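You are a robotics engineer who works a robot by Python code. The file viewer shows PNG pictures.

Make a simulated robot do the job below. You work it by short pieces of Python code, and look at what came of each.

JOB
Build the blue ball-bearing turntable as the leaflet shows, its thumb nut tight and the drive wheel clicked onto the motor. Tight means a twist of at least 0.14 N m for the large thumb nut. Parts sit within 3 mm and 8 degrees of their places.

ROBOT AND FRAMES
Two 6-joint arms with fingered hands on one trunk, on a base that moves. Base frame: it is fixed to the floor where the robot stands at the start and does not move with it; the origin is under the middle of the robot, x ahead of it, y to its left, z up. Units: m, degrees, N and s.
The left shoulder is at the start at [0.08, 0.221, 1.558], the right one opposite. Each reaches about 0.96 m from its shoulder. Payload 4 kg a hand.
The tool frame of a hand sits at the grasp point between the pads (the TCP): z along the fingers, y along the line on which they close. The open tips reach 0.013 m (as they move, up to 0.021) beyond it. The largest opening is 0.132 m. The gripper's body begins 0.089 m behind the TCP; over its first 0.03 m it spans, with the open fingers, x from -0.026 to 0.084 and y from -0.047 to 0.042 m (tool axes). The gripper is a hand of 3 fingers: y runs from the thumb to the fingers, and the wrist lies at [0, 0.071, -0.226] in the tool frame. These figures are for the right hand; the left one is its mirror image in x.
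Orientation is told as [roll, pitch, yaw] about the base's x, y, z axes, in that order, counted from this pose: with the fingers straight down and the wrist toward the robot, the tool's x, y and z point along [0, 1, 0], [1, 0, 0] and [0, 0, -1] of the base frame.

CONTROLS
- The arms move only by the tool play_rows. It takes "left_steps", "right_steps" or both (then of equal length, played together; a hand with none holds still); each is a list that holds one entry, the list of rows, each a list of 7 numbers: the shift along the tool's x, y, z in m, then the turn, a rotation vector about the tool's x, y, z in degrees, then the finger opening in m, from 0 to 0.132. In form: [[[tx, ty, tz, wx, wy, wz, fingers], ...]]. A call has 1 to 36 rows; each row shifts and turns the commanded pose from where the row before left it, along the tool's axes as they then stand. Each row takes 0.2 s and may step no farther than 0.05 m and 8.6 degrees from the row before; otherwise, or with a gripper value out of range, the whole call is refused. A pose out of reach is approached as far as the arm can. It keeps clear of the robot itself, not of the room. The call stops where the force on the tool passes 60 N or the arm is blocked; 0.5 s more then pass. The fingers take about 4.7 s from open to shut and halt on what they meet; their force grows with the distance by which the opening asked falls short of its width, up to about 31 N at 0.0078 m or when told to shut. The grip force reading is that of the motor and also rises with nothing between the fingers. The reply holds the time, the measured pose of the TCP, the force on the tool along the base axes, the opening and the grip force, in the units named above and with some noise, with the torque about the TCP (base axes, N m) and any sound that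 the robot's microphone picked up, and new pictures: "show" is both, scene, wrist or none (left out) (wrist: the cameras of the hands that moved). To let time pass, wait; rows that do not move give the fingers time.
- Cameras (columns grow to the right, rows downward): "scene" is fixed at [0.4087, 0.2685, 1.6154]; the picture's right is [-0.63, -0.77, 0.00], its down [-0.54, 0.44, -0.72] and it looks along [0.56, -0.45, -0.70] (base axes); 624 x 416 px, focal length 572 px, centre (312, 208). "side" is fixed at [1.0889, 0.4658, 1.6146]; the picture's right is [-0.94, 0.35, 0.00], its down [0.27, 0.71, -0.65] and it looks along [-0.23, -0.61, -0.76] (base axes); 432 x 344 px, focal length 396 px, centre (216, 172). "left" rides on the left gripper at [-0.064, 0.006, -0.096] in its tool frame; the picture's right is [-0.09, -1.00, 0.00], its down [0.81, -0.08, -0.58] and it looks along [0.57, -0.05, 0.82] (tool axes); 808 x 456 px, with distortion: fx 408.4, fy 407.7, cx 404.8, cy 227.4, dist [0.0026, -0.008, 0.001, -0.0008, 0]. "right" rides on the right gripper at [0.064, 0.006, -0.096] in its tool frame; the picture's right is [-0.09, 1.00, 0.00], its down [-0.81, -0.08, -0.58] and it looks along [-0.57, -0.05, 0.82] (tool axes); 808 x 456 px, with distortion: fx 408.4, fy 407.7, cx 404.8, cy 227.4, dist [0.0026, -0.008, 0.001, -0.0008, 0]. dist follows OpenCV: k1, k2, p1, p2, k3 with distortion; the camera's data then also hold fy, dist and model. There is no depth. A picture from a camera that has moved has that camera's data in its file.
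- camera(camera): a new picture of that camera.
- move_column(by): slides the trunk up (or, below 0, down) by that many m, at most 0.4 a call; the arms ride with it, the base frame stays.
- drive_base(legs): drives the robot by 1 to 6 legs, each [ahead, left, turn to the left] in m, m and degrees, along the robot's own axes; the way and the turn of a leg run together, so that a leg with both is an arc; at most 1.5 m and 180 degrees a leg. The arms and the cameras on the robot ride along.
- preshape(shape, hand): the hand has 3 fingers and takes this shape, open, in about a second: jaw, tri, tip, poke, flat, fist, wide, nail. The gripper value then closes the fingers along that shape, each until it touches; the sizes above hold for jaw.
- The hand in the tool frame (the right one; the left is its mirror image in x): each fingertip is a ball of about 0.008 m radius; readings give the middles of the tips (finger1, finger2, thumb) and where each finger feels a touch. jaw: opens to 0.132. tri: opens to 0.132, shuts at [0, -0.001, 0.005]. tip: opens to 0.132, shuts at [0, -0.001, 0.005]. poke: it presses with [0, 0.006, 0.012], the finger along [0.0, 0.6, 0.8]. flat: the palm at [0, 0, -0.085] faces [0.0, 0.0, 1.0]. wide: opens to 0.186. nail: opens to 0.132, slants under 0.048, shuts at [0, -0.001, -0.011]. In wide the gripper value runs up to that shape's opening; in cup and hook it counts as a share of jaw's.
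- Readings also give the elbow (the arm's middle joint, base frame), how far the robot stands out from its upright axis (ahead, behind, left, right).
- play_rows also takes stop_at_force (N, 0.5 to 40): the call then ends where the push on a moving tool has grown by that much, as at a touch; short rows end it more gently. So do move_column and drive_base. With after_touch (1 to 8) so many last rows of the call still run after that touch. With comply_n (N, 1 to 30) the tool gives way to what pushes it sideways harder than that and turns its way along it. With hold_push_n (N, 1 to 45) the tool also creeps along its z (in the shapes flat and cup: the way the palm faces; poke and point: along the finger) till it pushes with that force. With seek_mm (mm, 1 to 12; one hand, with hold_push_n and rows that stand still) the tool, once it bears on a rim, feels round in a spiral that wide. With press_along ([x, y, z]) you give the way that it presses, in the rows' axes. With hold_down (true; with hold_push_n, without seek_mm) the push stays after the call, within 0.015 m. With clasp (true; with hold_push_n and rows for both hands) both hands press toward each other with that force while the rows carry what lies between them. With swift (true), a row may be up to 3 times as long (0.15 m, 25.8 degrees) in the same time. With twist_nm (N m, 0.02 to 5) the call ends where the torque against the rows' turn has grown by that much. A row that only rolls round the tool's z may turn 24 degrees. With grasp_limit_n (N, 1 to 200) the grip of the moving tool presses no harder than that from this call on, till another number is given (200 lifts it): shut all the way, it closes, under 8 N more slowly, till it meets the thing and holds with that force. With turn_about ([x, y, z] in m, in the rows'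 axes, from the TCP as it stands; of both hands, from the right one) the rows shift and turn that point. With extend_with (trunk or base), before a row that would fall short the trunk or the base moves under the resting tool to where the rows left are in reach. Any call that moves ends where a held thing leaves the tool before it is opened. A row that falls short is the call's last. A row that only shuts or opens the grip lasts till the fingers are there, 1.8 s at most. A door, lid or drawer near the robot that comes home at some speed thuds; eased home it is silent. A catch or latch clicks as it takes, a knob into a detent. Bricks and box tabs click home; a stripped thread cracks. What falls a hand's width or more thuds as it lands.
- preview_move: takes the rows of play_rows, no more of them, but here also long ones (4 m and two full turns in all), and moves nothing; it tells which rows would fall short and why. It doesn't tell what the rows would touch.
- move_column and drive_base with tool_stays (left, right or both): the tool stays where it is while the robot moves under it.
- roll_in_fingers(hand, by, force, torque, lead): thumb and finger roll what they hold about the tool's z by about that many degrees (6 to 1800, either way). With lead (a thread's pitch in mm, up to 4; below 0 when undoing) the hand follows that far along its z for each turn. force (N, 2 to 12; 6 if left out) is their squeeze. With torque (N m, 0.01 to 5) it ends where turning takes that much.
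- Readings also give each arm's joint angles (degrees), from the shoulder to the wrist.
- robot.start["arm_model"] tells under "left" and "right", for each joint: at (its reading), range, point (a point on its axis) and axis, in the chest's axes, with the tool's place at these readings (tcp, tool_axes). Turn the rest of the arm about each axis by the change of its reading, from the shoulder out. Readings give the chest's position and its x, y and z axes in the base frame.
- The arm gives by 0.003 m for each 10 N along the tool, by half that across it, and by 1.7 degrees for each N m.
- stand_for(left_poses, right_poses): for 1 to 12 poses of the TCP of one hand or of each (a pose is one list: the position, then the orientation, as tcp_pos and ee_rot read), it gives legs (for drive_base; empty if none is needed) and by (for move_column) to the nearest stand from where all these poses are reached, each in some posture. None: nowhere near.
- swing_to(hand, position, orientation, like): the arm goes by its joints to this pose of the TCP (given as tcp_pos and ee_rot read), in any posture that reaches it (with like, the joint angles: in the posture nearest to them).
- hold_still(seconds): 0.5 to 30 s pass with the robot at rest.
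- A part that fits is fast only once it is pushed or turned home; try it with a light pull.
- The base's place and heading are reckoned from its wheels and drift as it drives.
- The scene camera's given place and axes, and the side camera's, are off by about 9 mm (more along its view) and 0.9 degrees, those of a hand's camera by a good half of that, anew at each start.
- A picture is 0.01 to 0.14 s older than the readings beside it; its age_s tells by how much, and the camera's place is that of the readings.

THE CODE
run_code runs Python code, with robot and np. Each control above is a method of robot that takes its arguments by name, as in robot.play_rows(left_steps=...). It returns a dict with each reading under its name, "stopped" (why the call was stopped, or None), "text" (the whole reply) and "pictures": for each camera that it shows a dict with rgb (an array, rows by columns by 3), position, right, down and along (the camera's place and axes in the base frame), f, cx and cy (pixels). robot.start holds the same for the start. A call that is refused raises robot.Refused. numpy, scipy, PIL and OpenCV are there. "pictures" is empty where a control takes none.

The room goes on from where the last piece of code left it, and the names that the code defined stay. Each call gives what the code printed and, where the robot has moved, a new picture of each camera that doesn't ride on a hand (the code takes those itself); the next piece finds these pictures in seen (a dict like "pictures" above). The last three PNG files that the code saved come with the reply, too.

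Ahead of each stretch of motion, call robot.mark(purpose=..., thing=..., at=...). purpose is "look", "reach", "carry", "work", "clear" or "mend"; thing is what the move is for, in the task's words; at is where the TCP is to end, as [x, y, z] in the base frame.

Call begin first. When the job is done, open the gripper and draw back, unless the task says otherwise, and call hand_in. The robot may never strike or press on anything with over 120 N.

Request:
begin()

```text
The code runs in /workdir/runs/start0.
time: 0.0
left_tcp_pos: [0.6495, 0.2069, 0.9908]
left_ee_rot: [0.0, 0.1, 0.1]
left_force: [0.8, -0.4, 0.2]
left_ft_torque: [-0.01, -0.03, 0.01]
left_gripper_width: 0.1321
left_grasp_force: 0.1
left_shape: jaw
left_fingertips: [[-0.012, 0.0745, 0.0051], [0.0125, 0.074, 0.005], [0.0003, -0.0749, 0.0033]]
left_joint angles: [-1.1, 54.3, 0.0, 16.1, 0.8, -110.3, 1.1]
left_elbow: [0.4091, 0.2156, 1.3696]
right_tcp_pos: [0.5994, -0.2212, 0.9431]
right_ee_rot: [0.1, 0.1, 0.1]
right_force: [0.8, 0.1, 0.3]
right_ft_torque: [-0.02, -0.02, 0.05]
right_gripper_width: 0.1318
right_grasp_force: 0.0
right_shape: jaw
right_fingertips: [[0.0115, 0.0742, 0.0049], [-0.0125, 0.0746, 0.0048], [0.0001, -0.0748, 0.0032]]
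right_joint angles: [0.0, 38.7, 0.0, 37.5, 0.0, -116.0, 0.0]
right_elbow: [0.346, -0.2183, 1.2894]
trunk travel left (down, up): [-0.811, 0.029]
robot x, y, heading: [-0.002, -0.0019, -0.0]
stands out: [0.776, 0.29, 0.294, 0.293]
chest position: [0.0049, 0.0013, 1.5583]
chest axes: [[1.0, 0.0, -0.0038], [0.0, 1.0, 0.0001], [0.0038, -0.0001, 1.0]]
at 0 s; pictures: scene, side
```

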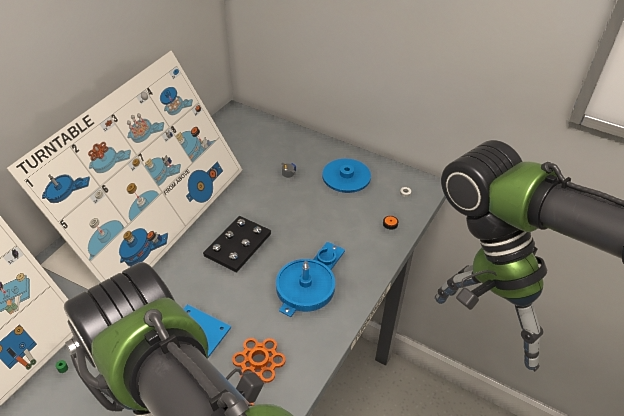

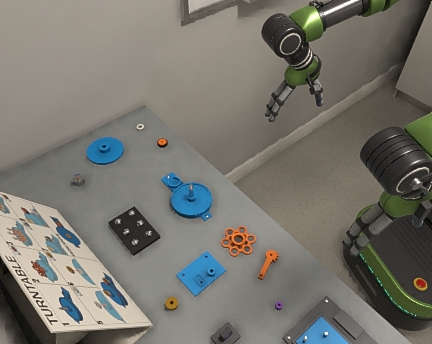

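```python
from PIL import Image
import cv2, json
print({k:(v if k not in('pictures','text') else None) for k,v in robot.start.items()})
P={}
for c in ['scene','side','left','right']:
    r=robot.camera(camera=c)
    p=r['pictures'][c]; P[c]=p
    print(c,{k:v for k,v in p.items() if k!='rgb'})
def save(im,name,box=None,s=1):
    im=Image.fromarray(np.asarray(im).astype('uint8'))
    if box: im=im.crop(box)
    if s!=1: im=im.resize((int(im.width*s),int(im.height*s)),Image.LANCZOS)
    im.save(name)
save(P['scene']['rgb'],'a.png',(0,40,260,300),4)
save(P['left']['rgb'],'b.png')
save(P['right']['rgb'],'c.png')
```

```text
{'stopped': None, 'text': None, 'time': 0.0, 'left_tcp_pos': [0.6495, 0.2069, 0.9908], 'left_ee_rot': [0.0, 0.1, 0.1], 'left_force': [0.8, -0.4, 0.2], 'left_ft_torque': [-0.01, -0.03, 0.01], 'left_gripper_width': 0.1321, 'left_grasp_force': 0.1, 'left_shape': 'jaw', 'left_fingertips': [[-0.012, 0.0745, 0.0051], [0.0125, 0.074, 0.005], [0.0003, -0.0749, 0.0033]], 'left_joint angles': [-1.1, 54.3, 0.0, 16.1, 0.8, -110.3, 1.1], 'left_elbow': [0.4091, 0.2156, 1.3696], 'right_tcp_pos': [0.5994, -0.2212, 0.9431], 'right_ee_rot': [0.1, 0.1, 0.1], 'right_force': [0.8, 0.1, 0.3], 'right_ft_torque': [-0.02, -0.02, 0.05], 'right_gripper_width': 0.1318, 'right_grasp_force': 0.0, 'right_shape': 'jaw', 'right_fingertips': [[0.0115, 0.0742, 0.0049], [-0.0125, 0.0746, 0.0048], [0.0001, -0.0748, 0.0032]], 'right_joint angles': [0.0, 38.7, 0.0, 37.5, 0.0, -116.0, 0.0], 'right_elbow': [0.346, -0.2183, 1.2894], 'trunk travel left (down, up)': [-0.811, 0.029], 'robot x, y, heading': [-0.002, -0.0019, -0.0], 'stands out': [0.776, 0.29, 0.294, 0.293], 'chest position': [0.0049, 0.0013, 1.5583], 'chest axes': [[1.0, 0.0, -0.0038], [0.0, 1.0, 0.0001], [0.0038, -0.0001, 1.0]], 'pictures':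 None, 'arm_model': {'left': {'at': [-1.15, 54.28, 0.0, 16.14, 0.78, -110.26, 1.15], 'range': [[-107.0, 107.0], [-66.0, 124.0], [0.0, 0.0], [2.0, 147.0], [-164.0, 164.0], [-115.0, 115.0], [-172.0, 172.0]], 'point': [[0.0736, 0.2209, 0.104], [0.074, 0.2209, 0.0004], [0.1656, 0.2191, -0.0649], [0.4013, 0.2144, -0.1865], [0.4919, 0.2126, -0.2585], [0.7113, 0.2082, -0.3356], [0.6667, 0.2082, -0.3896]], 'axis': [[-0.0038, 0.0001, 1.0], [-0.02, -0.9998, 0.0], [0.0, 0.0, 0.0], [-0.02, -0.9998, 0.0], [-0.9433, 0.0189, 0.3315], [-0.0154, -0.9998, 0.0129], [0.6378, 0.0001, 0.7702]], 'slides': [False, False, False, False, False, False, False], 'tcp': [0.6421, 0.2082, -0.5617], 'tool_axes': [[0.0, 1.0, -0.0001], [1.0, 0.0, 0.0065], [0.0065, -0.0001, -1.0]]}, 'right': {'at': [0.0, 38.66, 0.0, 37.51, 0.0, -116.02, 0.0], 'range': [[-107.0, 107.0], [-66.0, 124.0], [0.0, 0.0], [2.0, 147.0], [-164.0, 164.0], [-115.0, 115.0], [-172.0, 172.0]], 'point': [[0.0736, -0.2207, 0.104], [0.074, -0.2207, 0.0004], [0.1446, -0.2208, -0.0871], [0.3389, -0.2208, -0.2677], [0.4364, -0.2208, -0.3303], [0.6624, -0.2208, -0.385], [0.6178, -0.2208, -0.439]], 'axis': [[0.0038, -0.0001, -1.0], [0.0, -1.0, 0.0001], [0.0, 0.0, 0.0], [0.0, -1.0, 0.0001], [0.9719, 0.0, -0.2354], [0.0, -1.0, 0.0001], [-0.6379, -0.0001, -0.7701]], 'slides': [False, False, False, False, False, False, False], 'tcp': [0.5932, -0.2208, -0.6111], 'tool_axes': [[0.0, 1.0, -0.0001], [1.0, 0.0, 0.0064], [0.0064, -0.0001, -1.0]]}}}
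scene {'position': array([0.4087, 0.2685, 1.6154]), 'right': array([-0.6331, -0.7741,  0.    ]), 'down': array([-0.5386,  0.4405, -0.7182]), 'along': array([ 0.556 , -0.4547, -0.6958]), 'f': 571.5, 'cx': 312.0, 'cy': 208.0, 'age_s': 0.092}
side {'position': array([1.0889, 0.4658, 1.6146]), 'right': array([-0.9353,  0.3539,  0.    ]), 'down': array([ 0.2697,  0.7127, -0.6476]), 'along': array([-0.2292, -0.6057, -0.762 ]), 'f': 395.8, 'cx': 216.0, 'cy': 172.0, 'age_s': 0.109}
left {'position': array([0.6553, 0.145 , 1.0875]), 'right': array([-0.9955, -0.0944,  0.0014]), 'down': array([-0.0765,  0.8149,  0.5746]), 'along': array([-0.0554,  0.5719, -0.8184]), 'f': 408.4, 'cx': 404.8, 'cy': 227.4, 'fy': 407.7, 'dist': array([ 0.0026, -0.008 ,  0.001 , -0.0008,  0.    ]), 'model': 'radial', 'age_s': 0.046}
right {'position': array([ 0.6069, -0.1563,  1.0388]), 'right': array([ 0.9958, -0.0916, -0.0029]), 'down': array([-0.0733, -0.8148,  0.575 ]), 'along': array([-0.0552, -0.5724, -0.8182]), 'f': 408.4, 'cx': 404.8, 'cy': 227.4, 'fy': 407.7, 'dist': array([ 0.0026, -0.008 ,  0.001 , -0.0008,  0.    ]), 'model': 'radial', 'age_s': 0.032}
at 0 s; pictures: a.png, b.png, c.png
```

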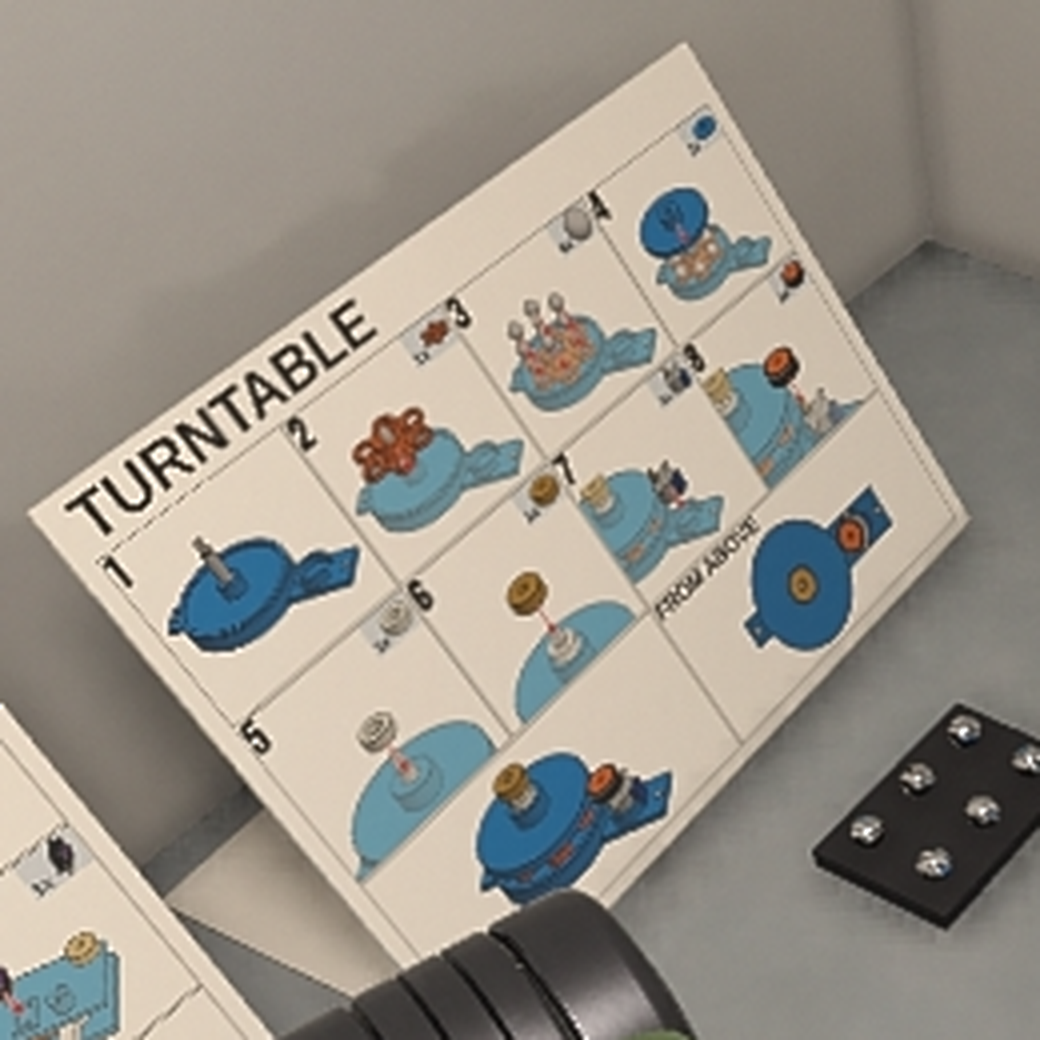

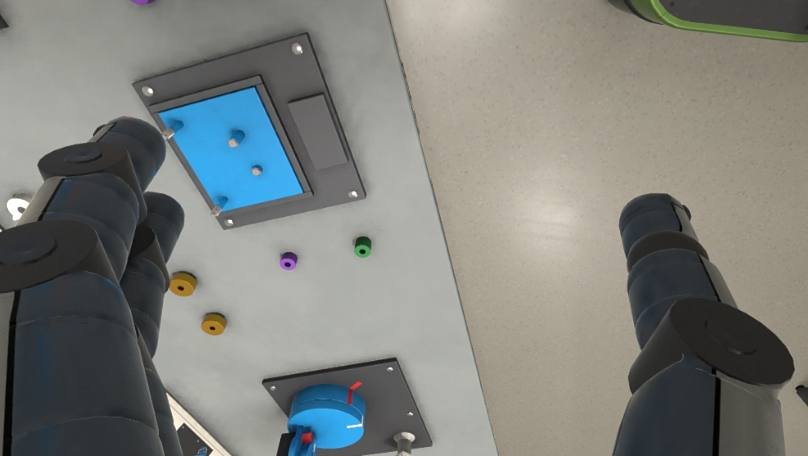

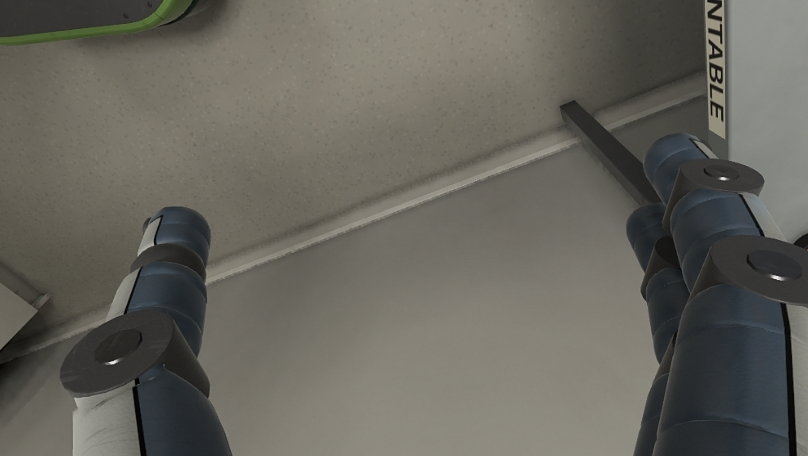

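```python
def avg(c,n=8):
    ims=[]
    for i in range(n):
        p=robot.camera(camera=c)['pictures'][c]; ims.append(p['rgb'].astype(float))
    p=dict(p); p['rgb']=np.mean(ims,0); return p
S=avg('scene',10); D=avg('side',10)
src=np.float32([[28/4,40+513/4],[686/4,40+42/4],[970/4,40+520/4],[104,287]])
dst=np.float32([[0,0],[1400,0],[1400,1000],[0,1000]])
H=cv2.getPerspectiveTransform(src,dst)
w=cv2.warpPerspective(S['rgb'].astype('float32'),H,(1400,1000),flags=cv2.INTER_LANCZOS4)
save(np.clip(w,0,255),'a.png')
save(S['rgb'],'b.png',(180,130,440,400),4)
save(D['rgb'],'c.png',(50,100,350,344),4)
```

```text
at 0 s; pictures: a.png, b.png, c.png
```

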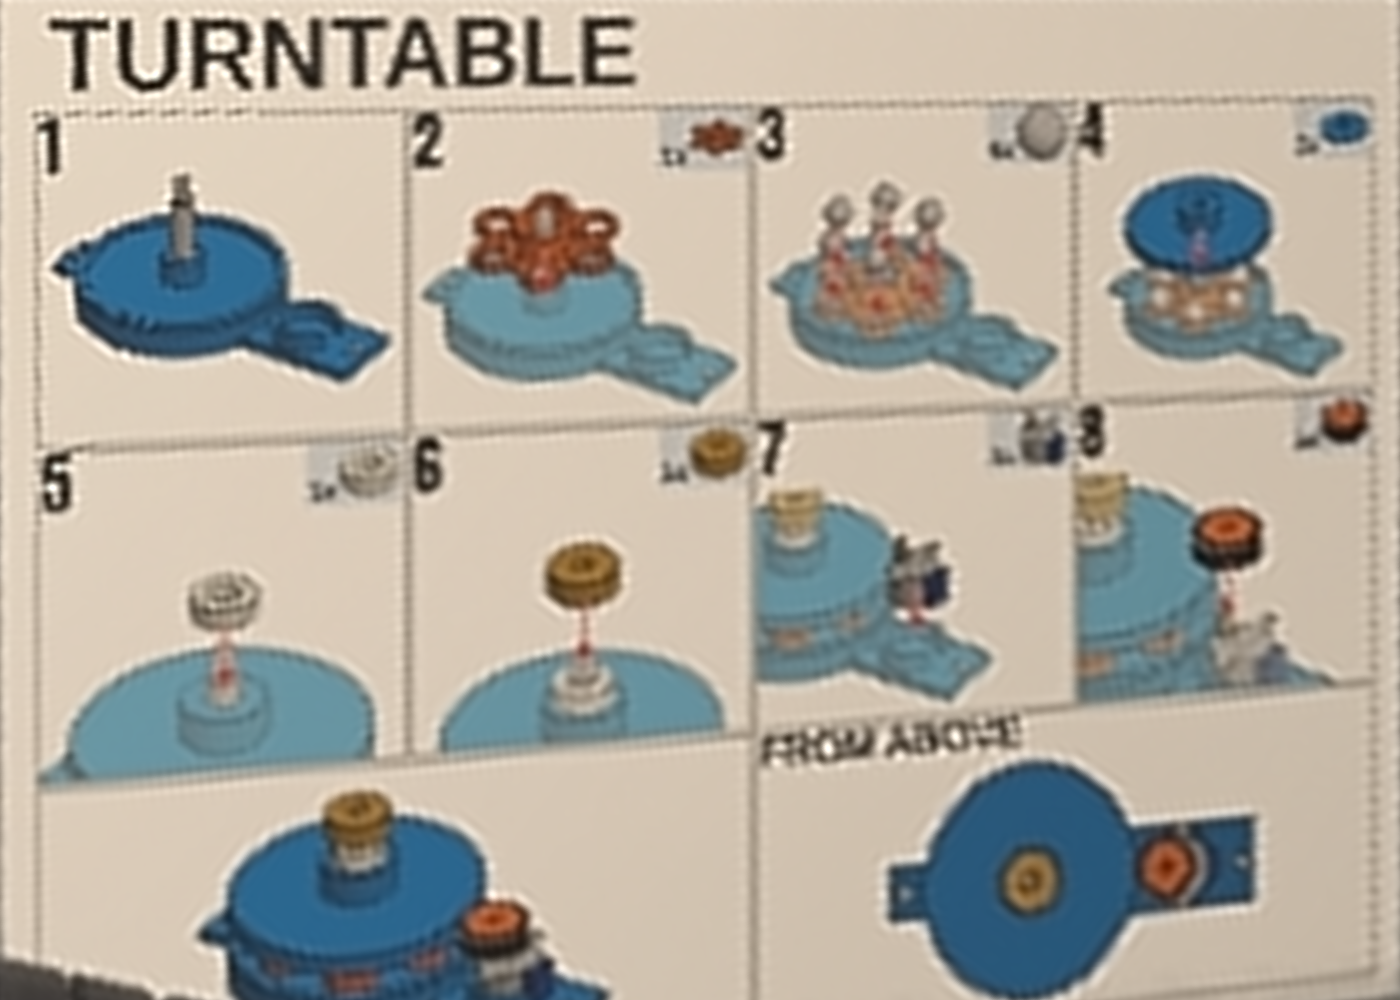

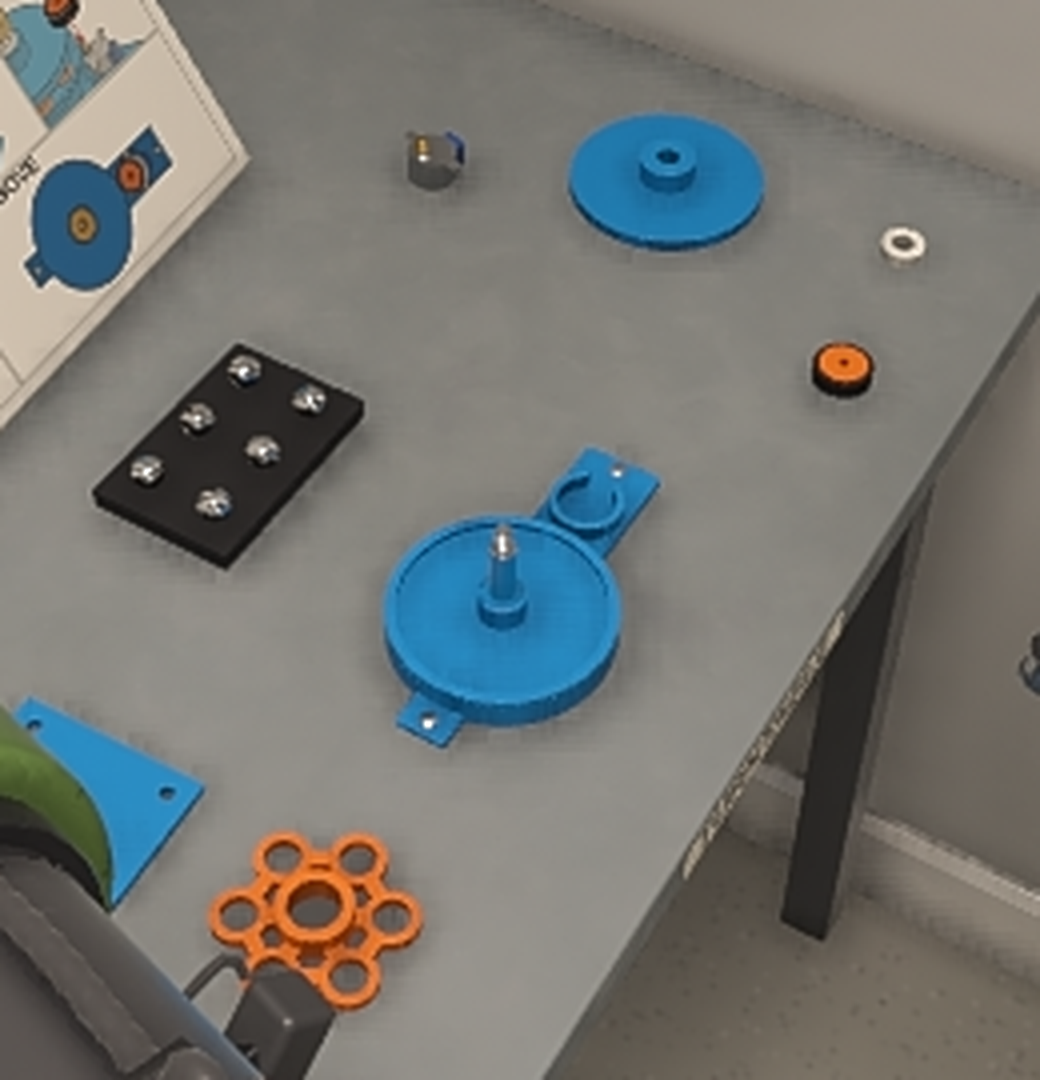

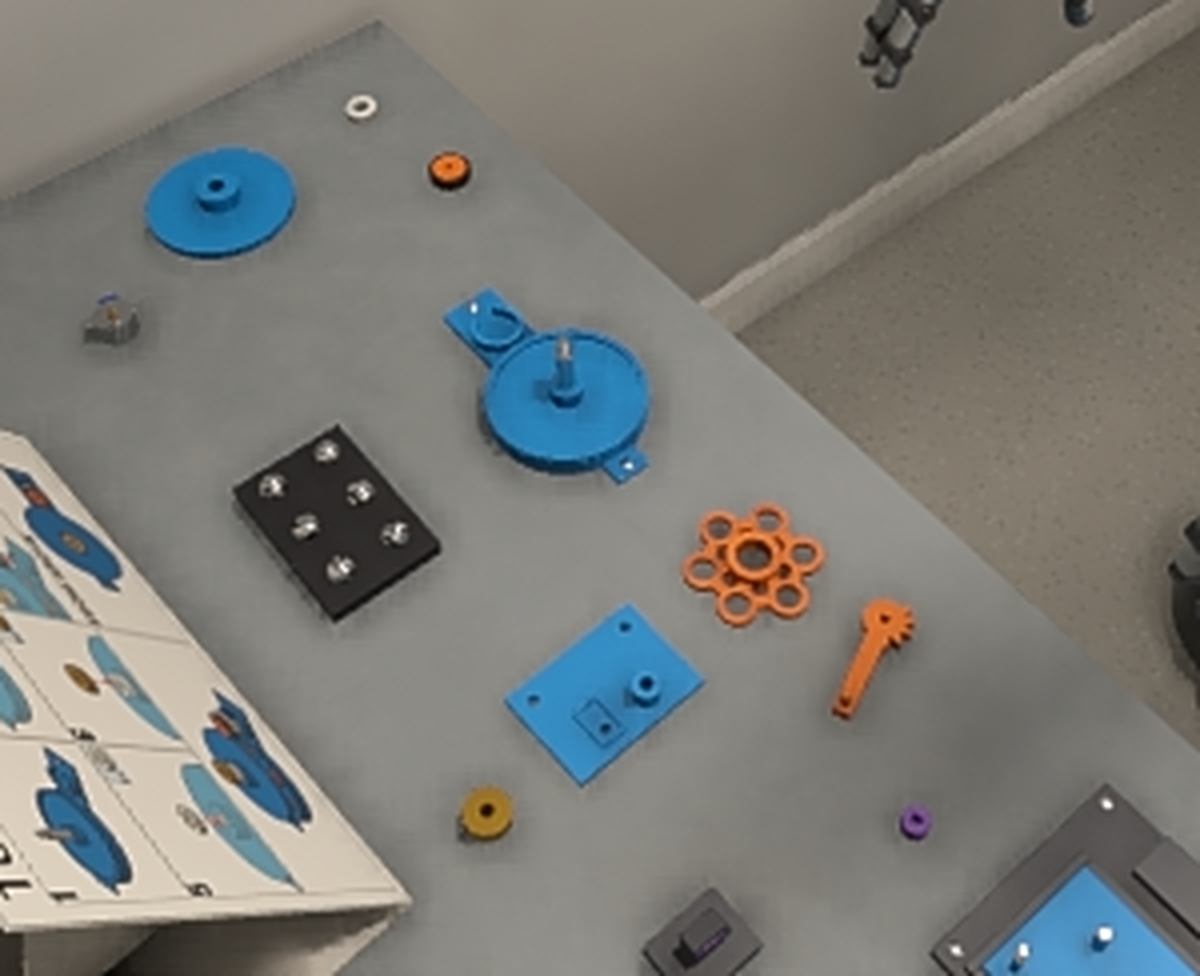

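```python
np.set_printoptions(precision=4,suppress=True)
def ray(p,u,v):
    fy=p.get('fy',p['f'])
    if 'dist' in p:
        K=np.array([[p['f'],0,p['cx']],[0,fy,p['cy']],[0,0,1]])
        x,y=cv2.undistortPoints(np.array([[[u,v]]],float),K,np.array(p['dist']))[0,0]
    else: x,y=(u-p['cx'])/p['f'],(v-p['cy'])/fy
    d=np.array(p['along'])+x*np.array(p['right'])+y*np.array(p['down'])
    return np.array(p['position']),d/np.linalg.norm(d)
def tri(rays):
    A=np.zeros((3,3));b=np.zeros(3)
    for o,d in rays:
        M=np.eye(3)-np.outer(d,d);A+=M;b+=M@o
    X=np.linalg.solve(A,b)
    return X,[float(np.linalg.norm(np.cross(X-o,d))) for o,d in rays]
def onz(p,u,v,z):
    o,d=ray(p,u,v); return o+d*(z-o[2])/d[2]
def proj(p,X):
    X=np.atleast_2d(X)-np.array(p['position'])
    x=X@p['right'];y=X@p['down'];z=X@p['along']
    x=x/z;y=y/z
    if 'dist' in p:
        k1,k2,p1,p2,k3=p['dist'];r2=x*x+y*y;g=1+k1*r2+k2*r2**2+k3*r2**3
        x,y=x*g+2*p1*x*y+p2*(r2+2*x*x),y*g+p1*(r2+2*y*y)+2*p2*x*y
    return np.c_[p['cx']+p['f']*x,p['cy']+p.get('fy',p['f'])*y]
F={'platter_hole':((668,156),(216,186)),'washer':((903,243),(361,106)),'wheel':((843,362),(450,167)),
'motor_shaft':((423,143),(113,312)),'post_tip':((503,527),(564,340)),'screwA':((617,471),(474,308)),'screwB':((429,722),(628,466)),
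'cage':((315,905),(754,555)),'b1':((243,370),(272,486)),'b2':((309,399),(327,452)),'b3':((197,417),(304,526)),'b4':((263,450),(360,492)),'b5':((146,469),(340,568)),'b6':((213,502),(396,533)),
'plateh':((167,792),(625,627)),'plateh2':((34,724),(533,699)),'tabc1':((660,481),(490,289)),'tabc2':((591,447),(444,318)),'tabc3':((444,746),(649,464)),'tabc4':((397,722),(622,485))}
W={}
for k,(a,b) in F.items():
    X,e=tri([ray(S,180+a[0]/4,130+a[1]/4),ray(D,50+b[0]/4,100+b[1]/4)]);W[k]=X
    print(k,X,np.round(e,4))
z=W['screwA'][2]
print('nut',onz(D,50+487/4,100+810/4,z+0.01))
for n,(u,v) in {'corner':(380,20),'edge':(1200,740)}.items(): print(n,onz(D,50+u/4,100+v/4,z))
for n,(u,v) in {'n1':(182,284),'n2':(214,324),'wh':(18,208),'e1':(385,0),'e2':(497,456),'purple':(142,0),'screw':(297,48)}.items(): print(n,onz(P['left'],u,v,z))
print(onz(D,50+1106/4,100+803/4,z))
print('leaflet',onz(S,243,170,z),onz(S,104,287,z), 'far corner',onz(S,232,100,z))
```

```text
platter_hole [ 1.1108 -0.4029  0.7903] [0.0059 0.0059]
washer [ 0.9901 -0.4673  0.773 ] [0.0059 0.0059]
wheel [ 0.9441 -0.3752  0.7762] [0.0057 0.0057]
motor_shaft [ 1.1961 -0.2978  0.8011] [0.0051 0.0051]
post_tip [ 0.9291 -0.1401  0.8363] [0.0041 0.0041]
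screwA [ 0.9651 -0.2404  0.7709] [0.0048 0.0048]
screwB [ 0.9087 -0.0807  0.7656] [0.0033 0.0033]
cage [0.8608 0.0148 0.7746] [0.0021 0.0021]
b1 [ 1.125  -0.1295  0.7895] [0.0032 0.0032]
b2 [ 1.0875 -0.1433  0.7889] [0.0037 0.0037]
b3 [ 1.1127 -0.0938  0.7894] [0.003 0.003]
b4 [ 1.0751 -0.1071  0.7876] [0.0032 0.0032]
b5 [ 1.0988 -0.0558  0.7906] [0.0023 0.0023]
b6 [ 1.0616 -0.0693  0.7889] [0.0028 0.0028]
plateh [0.95   0.0306 0.7698] [0.0018 0.0018]
plateh2 [1.0153 0.0578 0.7741] [0.0013 0.0013]
tabc1 [ 0.9491 -0.2552  0.7676] [0.0042 0.0042]
tabc2 [ 0.9868 -0.2418  0.7685] [0.0053 0.0053]
tabc3 [ 0.8951 -0.0786  0.7638] [0.0034 0.0034]
tabc4 [ 0.9174 -0.0689  0.7659] [0.0038 0.0038]
nut [1.0584 0.1152 0.7809]
corner [ 0.9504 -0.5557  0.7709]
edge [0.6711 0.2142 0.7709]
n1 [0.8591 0.4601 0.7709]
n2 [0.8364 0.5197 0.7709]
wh [0.9889 0.3773 0.7709]
e1 [0.6651 0.1787 0.7709]
e2 [0.4492 0.7873 0.7709]
purple [0.8298 0.194  0.7709]
screw [0.7265 0.2153 0.7709]
[0.7397 0.2272 0.7709]
leaflet [ 1.2795 -0.2404  0.7709] [1.1649 0.1495 0.7709] far corner [ 1.5342 -0.3792  0.7709]
at 0 s; pictures: none, as the robot has not moved
```

```python
L0=avg('left',6)
save(L0['rgb'],'a.png',(0,180,400,360),4)
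save(D['rgb'],'b.png',(150,280,200,330),16)
save(S['rgb'],'c.png',(0,200,130,416),5)
print(robot.start['text'])
```

```text
time: 0.0
left_tcp_pos: [0.6495, 0.2069, 0.9908]
left_ee_rot: [0.0, 0.1, 0.1]
left_force: [0.8, -0.4, 0.2]
left_ft_torque: [-0.01, -0.03, 0.01]
left_gripper_width: 0.1321
left_grasp_force: 0.1
left_shape: jaw
left_fingertips: [[-0.012, 0.0745, 0.0051], [0.0125, 0.074, 0.005], [0.0003, -0.0749, 0.0033]]
left_joint angles: [-1.1, 54.3, 0.0, 16.1, 0.8, -110.3, 1.1]
left_elbow: [0.4091, 0.2156, 1.3696]
right_tcp_pos: [0.5994, -0.2212, 0.9431]
right_ee_rot: [0.1, 0.1, 0.1]
right_force: [0.8, 0.1, 0.3]
right_ft_torque: [-0.02, -0.02, 0.05]
right_gripper_width: 0.1318
right_grasp_force: 0.0
right_shape: jaw
right_fingertips: [[0.0115, 0.0742, 0.0049], [-0.0125, 0.0746, 0.0048], [0.0001, -0.0748, 0.0032]]
right_joint angles: [0.0, 38.7, 0.0, 37.5, 0.0, -116.0, 0.0]
right_elbow: [0.346, -0.2183, 1.2894]
trunk travel left (down, up): [-0.811, 0.029]
robot x, y, heading: [-0.002, -0.0019, -0.0]
stands out: [0.776, 0.29, 0.294, 0.293]
chest position: [0.0049, 0.0013, 1.5583]
chest axes: [[1.0, 0.0, -0.0038], [0.0, 1.0, 0.0001], [0.0038, -0.0001, 1.0]]
at 0 s; pictures: a.png, b.png, c.png
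```

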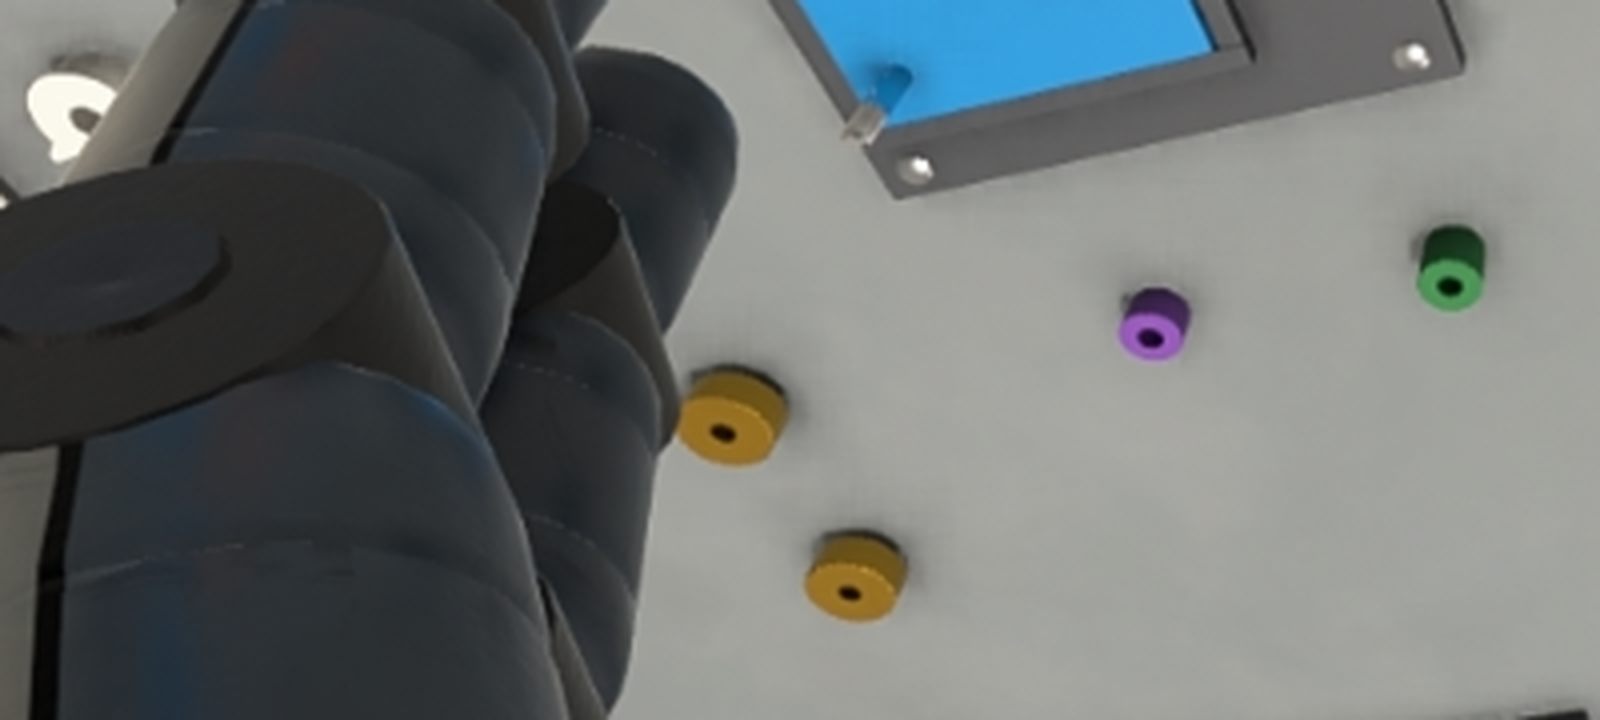

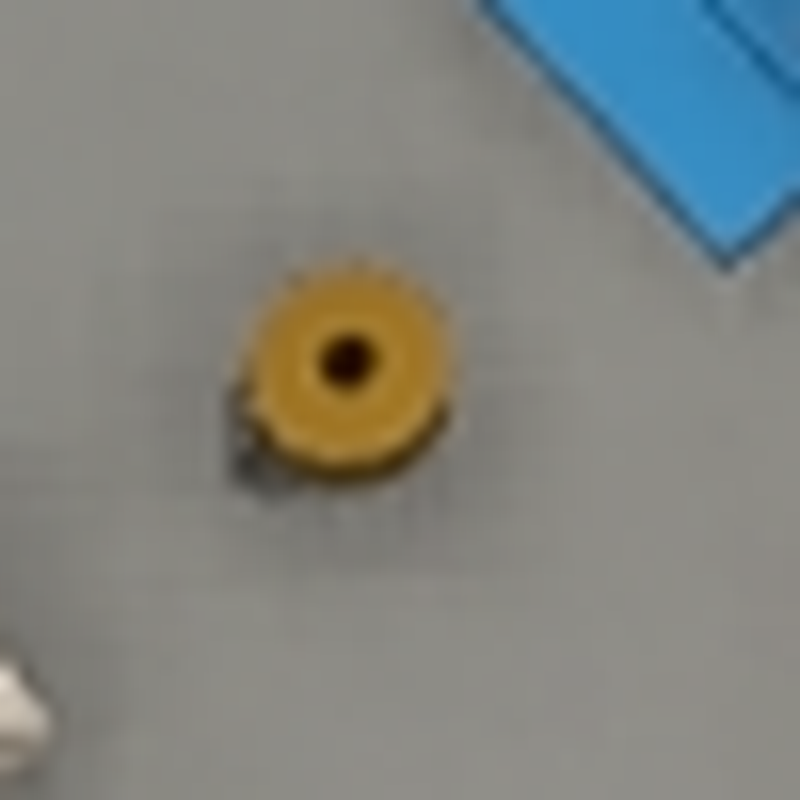

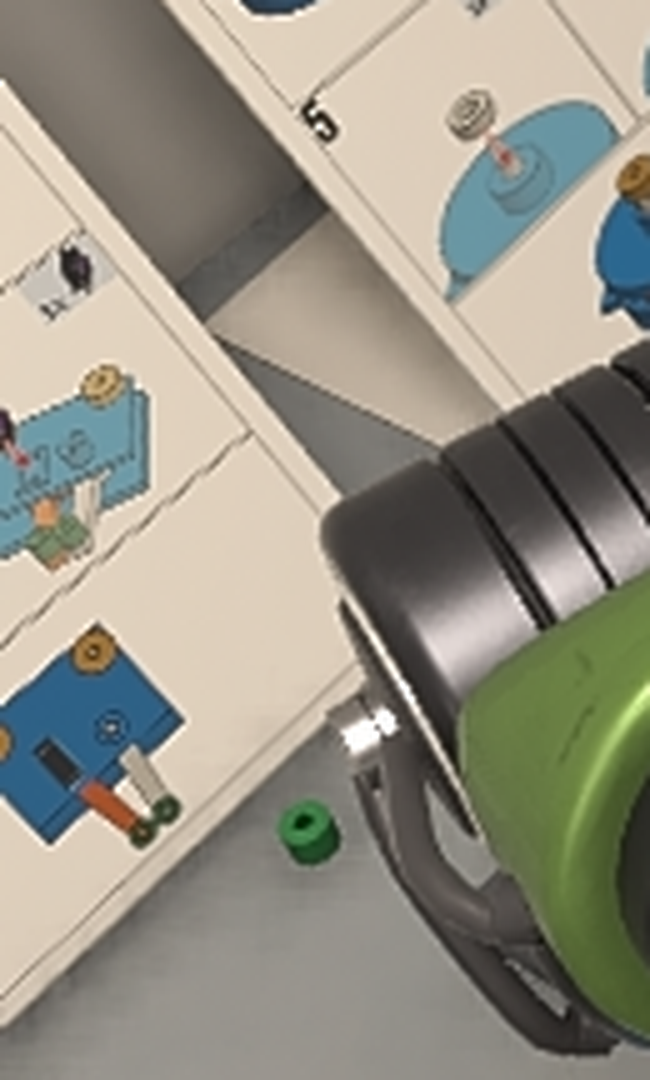

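```python
from scipy.spatial.transform import Rotation as Rot
from scipy.optimize import least_squares
save(S['rgb'],'a.png',(312,208,624,416),4)
save(D['rgb'],'b.png',(200,20,432,344),3)
for p,pts in [(P['right'],[(215,283),(560,152),(700,96)]),(S,[(410,362),(520,408)])]:
    for u,v in pts:
        X=onz(p,u,v,0); print(X, X[:2]@[0.94,0.34], X[:2]@[-0.34,0.94])
R0=np.array([[0,1,0],[1,0,0],[0,0,-1]],float).T
def Rtool(rpy): return Rot.from_euler('xyz',rpy,degrees=True).as_matrix()@R0
AM=robot.start['arm_model']
def fk(h,q,pts=False):
    m=AM[h];R=np.eye(3);t=np.zeros(3);out=[]
    for i in range(7):
        a=np.array(m['axis'][i]);p=np.array(m['point'][i])
        out.append(R@p+t)
        if not a.any(): continue
        Ri=Rot.from_rotvec(a/np.linalg.norm(a)*np.radians(q[i]-m['at'][i])).as_matrix()
        t=t+R@(p-Ri@p);R=R@Ri
    r=(R@np.array(m['tcp'])+t,R@np.array(m['tool_axes']).T)
    return r+(out,) if pts else r
def ik(h,p,R,q0):
    idx=[0,1,3,4,5,6]
    def f(x):
        q=np.zeros(7);q[idx]=x;pp,RR=fk(h,q)
        return np.r_[pp-p,0.3*Rot.from_matrix(RR@R.T).as_rotvec()]
    s=least_squares(f,np.array(q0,float)[idx]);q=np.zeros(7);q[idx]=s.x
    return q,np.linalg.norm(s.fun)
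for dz in [-0.78,-0.70,-0.6]:
  for x in [0.45,0.6,0.72]:
    q=AM['right']['at']
    for yaw in [0,45,90]:
        q,e=ik('right',np.array([x,-0.22,dz]),Rtool([0,0,yaw]),q if e_ok else AM['right']['at']) if 'e_ok' in globals() else ik('right',np.array([x,-0.22,dz]),Rtool([0,0,yaw]),q)
        e_ok=e<1e-4
        print(dz,x,yaw,np.round(q),round(e,4))
```

```text
[-0.1345 -1.0573  0.    ] -0.4859586176539154 -0.9481360660566198
[ 0.9853 -0.6683  0.    ] 0.6989565327983603 -0.9631781796559308
[ 1.3203 -0.5432  0.    ] 1.0563794356085063 -0.95946023180525
[ 0.9578 -0.5829  0.    ] 0.7021430644811387 -0.8736117054286993
[ 0.6425 -0.7246  0.    ] 0.35760135953113464 -0.8995954155665629
-0.78 0.45 0 [ -0.  24.   0.  30.   0. -95.   0.] 0.0
-0.78 0.45 45 [ -7.  19.   0.  39. -23. -91. -32.] 0.0
-0.78 0.45 90 [-11.   9.   0.  54. -41. -76. -64.] 0.0
-0.78 0.6 0 [ -0.  40.   0.  12.   0. -84.   0.] 0.0775
-0.78 0.6 45 [ -5.  39.   0.  12. -25. -78. -29.] 0.0671
-0.78 0.6 90 [ -7.  37.   0.  12. -46. -61. -55.] 0.0406
-0.78 0.72 0 [ -0.  44.   0.  12.   0. -81.   0.] 0.1529
-0.78 0.72 45 [ -4.  44.   0.  12. -25. -75. -30.] 0.1422
-0.78 0.72 90 [ -5.  42.   0.  12. -46. -57. -57.] 0.1156
-0.7 0.45 0 [  -0.   13.    0.   63.    0. -116.    0.] 0.0
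-0.7 0.45 45 [  -7.   10.    0.   67.  -25. -109.  -40.] 0.0
-0.7 0.45 90 [-11.   2.   0.  77. -39. -88. -75.] 0.0
-0.7 0.6 0 [ -0.  45.   0.  12.   0. -94.   0.] 0.0336
-0.7 0.6 45 [ -5.  44.   0.  12. -24. -87. -32.] 0.0222
-0.7 0.6 90 [ -8.  51.   0.  -6. -46. -61. -53.] 0.0
-0.7 0.72 0 [ -0.  49.   0.  12.   0. -89.   0.] 0.1123
-0.7 0.72 45 [ -4.  48.   0.  12. -25. -82. -33.] 0.1006
-0.7 0.72 90 [ -6.  47.   0.  12. -44. -64. -62.] 0.0708
-0.6 0.45 0 [  -0.   10.    0.   84.    0. -134.    0.] 0.0
-0.6 0.45 45 [  -7.    7.    0.   88.  -29. -125.  -49.] 0.0
-0.6 0.45 90 [ -11.   -0.    0.   96.  -40. -102.  -86.] 0.0
-0.6 0.6 0 [  -0.   40.    0.   37.    0. -117.    0.] 0.0
-0.6 0.6 45 [  -5.   35.    0.   46.  -26. -112.  -43.] 0.0
-0.6 0.6 90 [ -8.  24.   0.  64. -40. -93. -83.] 0.0
-0.6 0.72 0 [  -0.   56.    0.   12.    0. -100.    0.] 0.0698
-0.6 0.72 45 [ -4.  55.   0.  12. -25. -93. -36.] 0.0569
-0.6 0.72 90 [ -6.  54.   0.  12. -41. -73. -69.] 0.024
at 0 s; pictures: a.png, b.png
```

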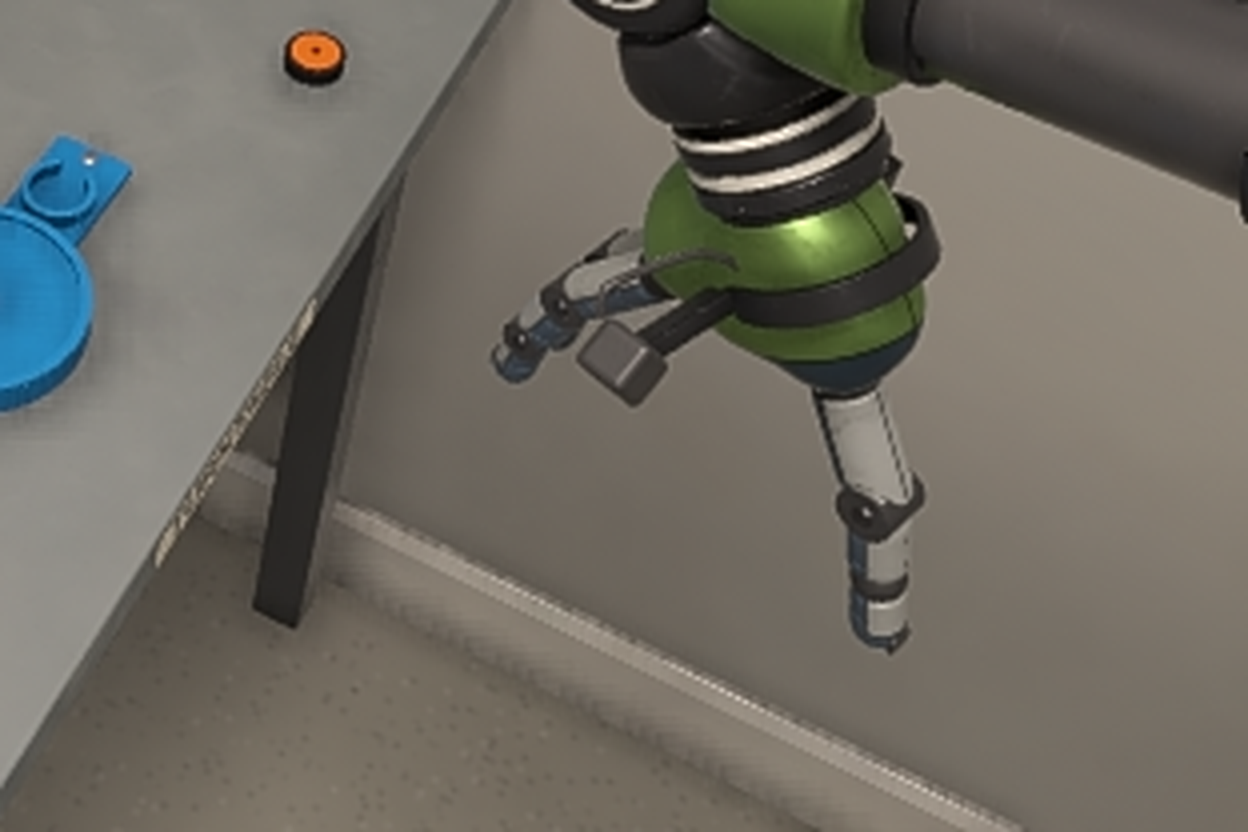

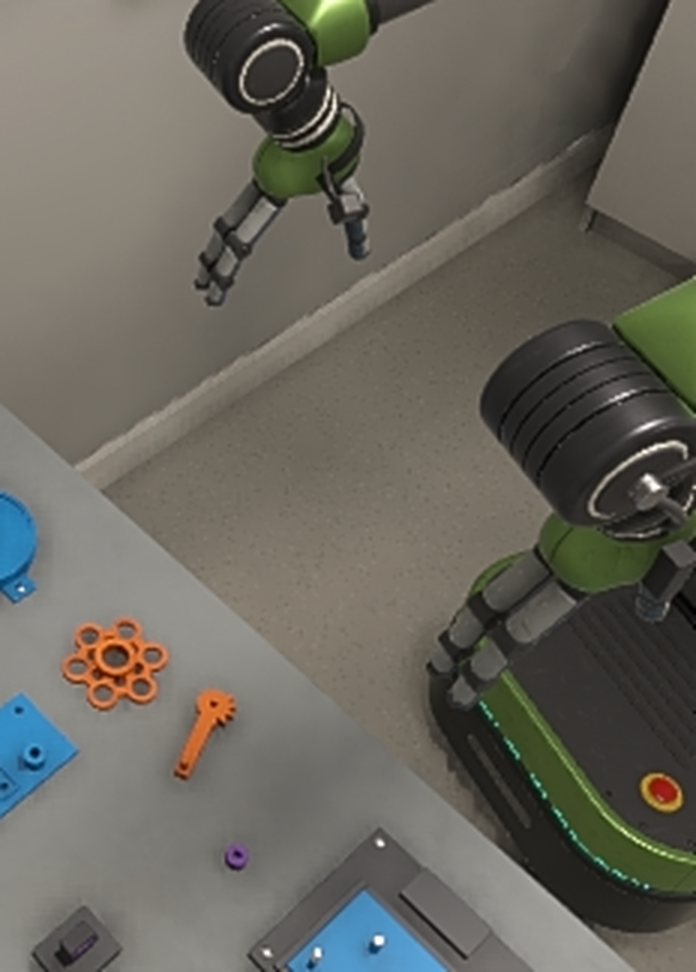

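```python
TH=np.radians(19.7); A_=np.array([np.cos(TH),np.sin(TH),0]); B_=np.array([-np.sin(TH),np.cos(TH),0])
def ab(X): return np.array([X@A_,X@B_,X[2]])
def fromab(a,b,z): return a*A_+b*B_+np.array([0,0,z])
W['nut']=np.array([1.0584,0.1152,0.78])
for k in ['cage','post_tip','b1','b5','b6','platter_hole','washer','nut','motor_shaft','wheel','screwA','screwB']: print(k,ab(W[k]))
for zz in (0.05,0.2,0.3): print('base front',onz(D,343,247,zz),onz(P['left'],660,22,zz),onz(P['right'],190,10,zz))
print('leaflet top',tri([ray(S,7,168),ray(D,0,300)]))
tg=[(W['cage'],[0.775,0.88]),(W['post_tip'],[0.78,0.90]),(W['b5'],[0.785,0.87]),(W['platter_hole'],[0.78,0.88]),(W['washer'],[0.77,0.88]),(W['nut'],[0.775,0.88]),(W['motor_shaft'],[0.775,0.88]),(W['wheel'],[0.775,0.88])]
for a0,b0,hz in [(0.40,-0.22,1.36),(0.44,-0.22,1.42),(0.36,-0.22,1.30),(0.42,-0.22,1.40)]:
  for yaw in [70,90,120,150]:
    Q=[];E=[]
    for X,zs in tg:
        for z in zs:
            p=ab(X);q,e=ik('right',np.array([p[0]-a0,p[1]-b0,z-hz]),Rtool([0,0,yaw]),[-8,24,0,64,-40,-93,-83]);Q.append(q);E.append(e)
    Q=np.array(Q);print(a0,b0,hz,yaw,np.round(Q.min(0)),np.round(Q.max(0)),round(max(E),4))
```

```text
cage [ 0.8154 -0.2762  0.7746]
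post_tip [ 0.8275 -0.4451  0.8363]
b1 [ 1.0155 -0.5011  0.7895]
b5 [ 1.0156 -0.4229  0.7906]
b6 [ 0.9761 -0.4231  0.7889]
platter_hole [ 0.9099 -0.7538  0.7903]
washer [ 0.7746 -0.7737  0.773 ]
nut [ 1.0353 -0.2483  0.78  ]
motor_shaft [ 1.0257 -0.6836  0.8011]
wheel [ 0.7624 -0.6715  0.7762]
screwA [ 0.8275 -0.5517  0.7709]
screwB [ 0.8283 -0.3823  0.7656]
base front [ 0.2432 -0.1657  0.05  ] [0.0548 0.2386 0.05  ] [ 0.1319 -0.2343  0.05  ]
base front [ 0.3243 -0.1052  0.2   ] [0.1416 0.2251 0.2   ] [ 0.2039 -0.2225  0.2   ]
base front [ 0.3783 -0.0648  0.3   ] [0.1995 0.2161 0.3   ] [ 0.252  -0.2146  0.3   ]
leaflet top (array([1.2855, 0.1718, 1.0392]), [0.03930818168696587, 0.039308181686965656])
0.4 -0.22 1.36 70 [ -32.   -5.    0.   12.  -48. -141. -121.] [ 39.  55.   0. 118. -28. -83. -42.] 0.0106
0.4 -0.22 1.36 90 [ -35.   -8.    0.   25.  -46. -131. -137.] [ 41.  48.   0. 122. -29. -71. -60.] 0.0
0.4 -0.22 1.36 120 [ -37.  -12.    0.   48.  -44. -114. -167.] [ 46.  35.   0. 125.  -9. -59. -89.] 0.0
0.4 -0.22 1.36 150 [ -36.  -14.    0.   61.  -36.  -96. -204.] [  51.   28.    0.  129.   15.  -51. -115.] 0.0
0.44 -0.22 1.42 70 [ -35.   -9.    0.   12.  -42. -136. -118.] [ 43.  49.   0. 115. -25. -74. -38.] 0.0115
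0.44 -0.22 1.42 90 [ -38.  -13.    0.   20.  -43. -127. -136.] [ 45.  44.   0. 119. -28. -61. -54.] 0.0
0.44 -0.22 1.42 120 [ -40.  -16.    0.   46.  -42. -109. -170.] [ 51.  31.   0. 123.  -7. -49. -81.] 0.0
0.44 -0.22 1.42 150 [ -40.  -19.    0.   58.  -38.  -90. -214.] [  56.   23.    0.  127.   21.  -43. -105.] 0.0
0.36 -0.22 1.3 70 [ -30.    2.    0.   12.  -53. -145. -123.] [ 36.  60.   0. 118. -29. -87. -45.] 0.0153
0.36 -0.22 1.3 90 [ -32.   -1.    0.   12.  -50. -135. -139.] [ 38.  59.   0. 122. -31. -79. -60.] 0.0004
0.36 -0.22 1.3 120 [ -33.   -6.    0.   47.  -46. -118. -165.] [ 42.  42.   0. 127. -12. -65. -94.] 0.0
0.36 -0.22 1.3 150 [ -32.   -7.    0.   60.  -35. -102. -197.] [  47.   36.    0.  129.   11.  -57. -123.] 0.0
0.42 -0.22 1.4 70 [ -34.   -7.    0.   12.  -44. -138. -118.] [ 41.  51.   0. 116. -27. -77. -39.] 0.0147
0.42 -0.22 1.4 90 [ -36.  -11.    0.   12.  -44. -128. -136.] [ 43.  50.   0. 119. -28. -65. -53.] 0.0012
0.42 -0.22 1.4 120 [ -38.  -14.    0.   44.  -43. -110. -168.] [ 48.  33.   0. 123.  -8. -53. -85.] 0.0
0.42 -0.22 1.4 150 [ -38.  -17.    0.   58.  -37.  -92. -209.] [  54.   25.    0.  127.   18.  -45. -109.] 0.0
at 0 s; pictures: none, as the robot has not moved
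```

```python
RG=np.array(AM['right']['range'])
def ok(q,e): return e<1e-3 and abs(q[5])<113 and abs(q[6])<169 and 25<q[3]<144
names=['cage','post','b5','platter','washer','nut','motor','wheel']
for a0,b0,hz in [(0.37,-0.22,1.38),(0.37,-0.19,1.37),(0.40,-0.20,1.42),(0.34,-0.22,1.33)]:
  print(a0,b0,hz)
  for n,(X,zs) in zip(names,tg):
    good=[]
    for yaw in range(60,181,10):
        p=ab(X)
        if all(ok(*ik('right',np.array([p[0]-a0,p[1]-b0,z-hz]),Rtool([0,0,yaw]),[-8,10,0,84,-35,-90,-yaw])) for z in zs): good.append(yaw)
    print('  ',n,good[:1],good[-1:])
for p,rpy in [([0.42,0.33,-0.42],[0,-50,15]),([0.45,0.30,-0.40],[0,-50,10])]:
    print(ik('left',np.array(p),Rtool(rpy),AM['left']['at']))
print(robot.stand_for(right_poses=[list(np.r_[X[:2],z,0,0,135]) for X,zs in tg for z in zs[:1]])['text'])
```

```text
0.37 -0.22 1.38
   cage [120] [180]
   post [100] [160]
   b5 [70] [170]
   platter [60] [130]
   washer [60] [120]
   nut [130] [180]
   motor [90] [140]
   wheel [60] [130]
0.37 -0.19 1.37
   cage [120] [180]
   post [100] [160]
   b5 [70] [160]
   platter [60] [130]
   washer [60] [120]
   nut [110] [180]
   motor [100] [140]
   wheel [60] [130]
0.4 -0.2 1.42
   cage [110] [180]
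   post [90] [160]
   b5 [60] [170]
   platter [60] [130]
   washer [60] [120]
   nut [120] [180]
   motor [100] [140]
   wheel [60] [130]
0.34 -0.22 1.33
   cage [130] [180]
   post [110] [160]
   b5 [80] [170]
   platter [60] [130]
   washer [60] [120]
   nut [130] [180]
   motor [90] [140]
   wheel [70] [130]
(array([  18.9001,  -17.4493,    0.    ,  139.0826,    0.6468, -111.8612,
         -3.6159]), np.float64(6.3142311667251e-07))
(array([  12.8324,  -12.1025,    0.    ,  138.5133,    0.4887, -116.6352,
         -2.5819]), np.float64(1.2733170618010955e-07))
legs: [[0.6, 0.075, 0.0], [0.0, 0.0, 15.0]]
by: -0.2
at 0 s; pictures: scene, side
```

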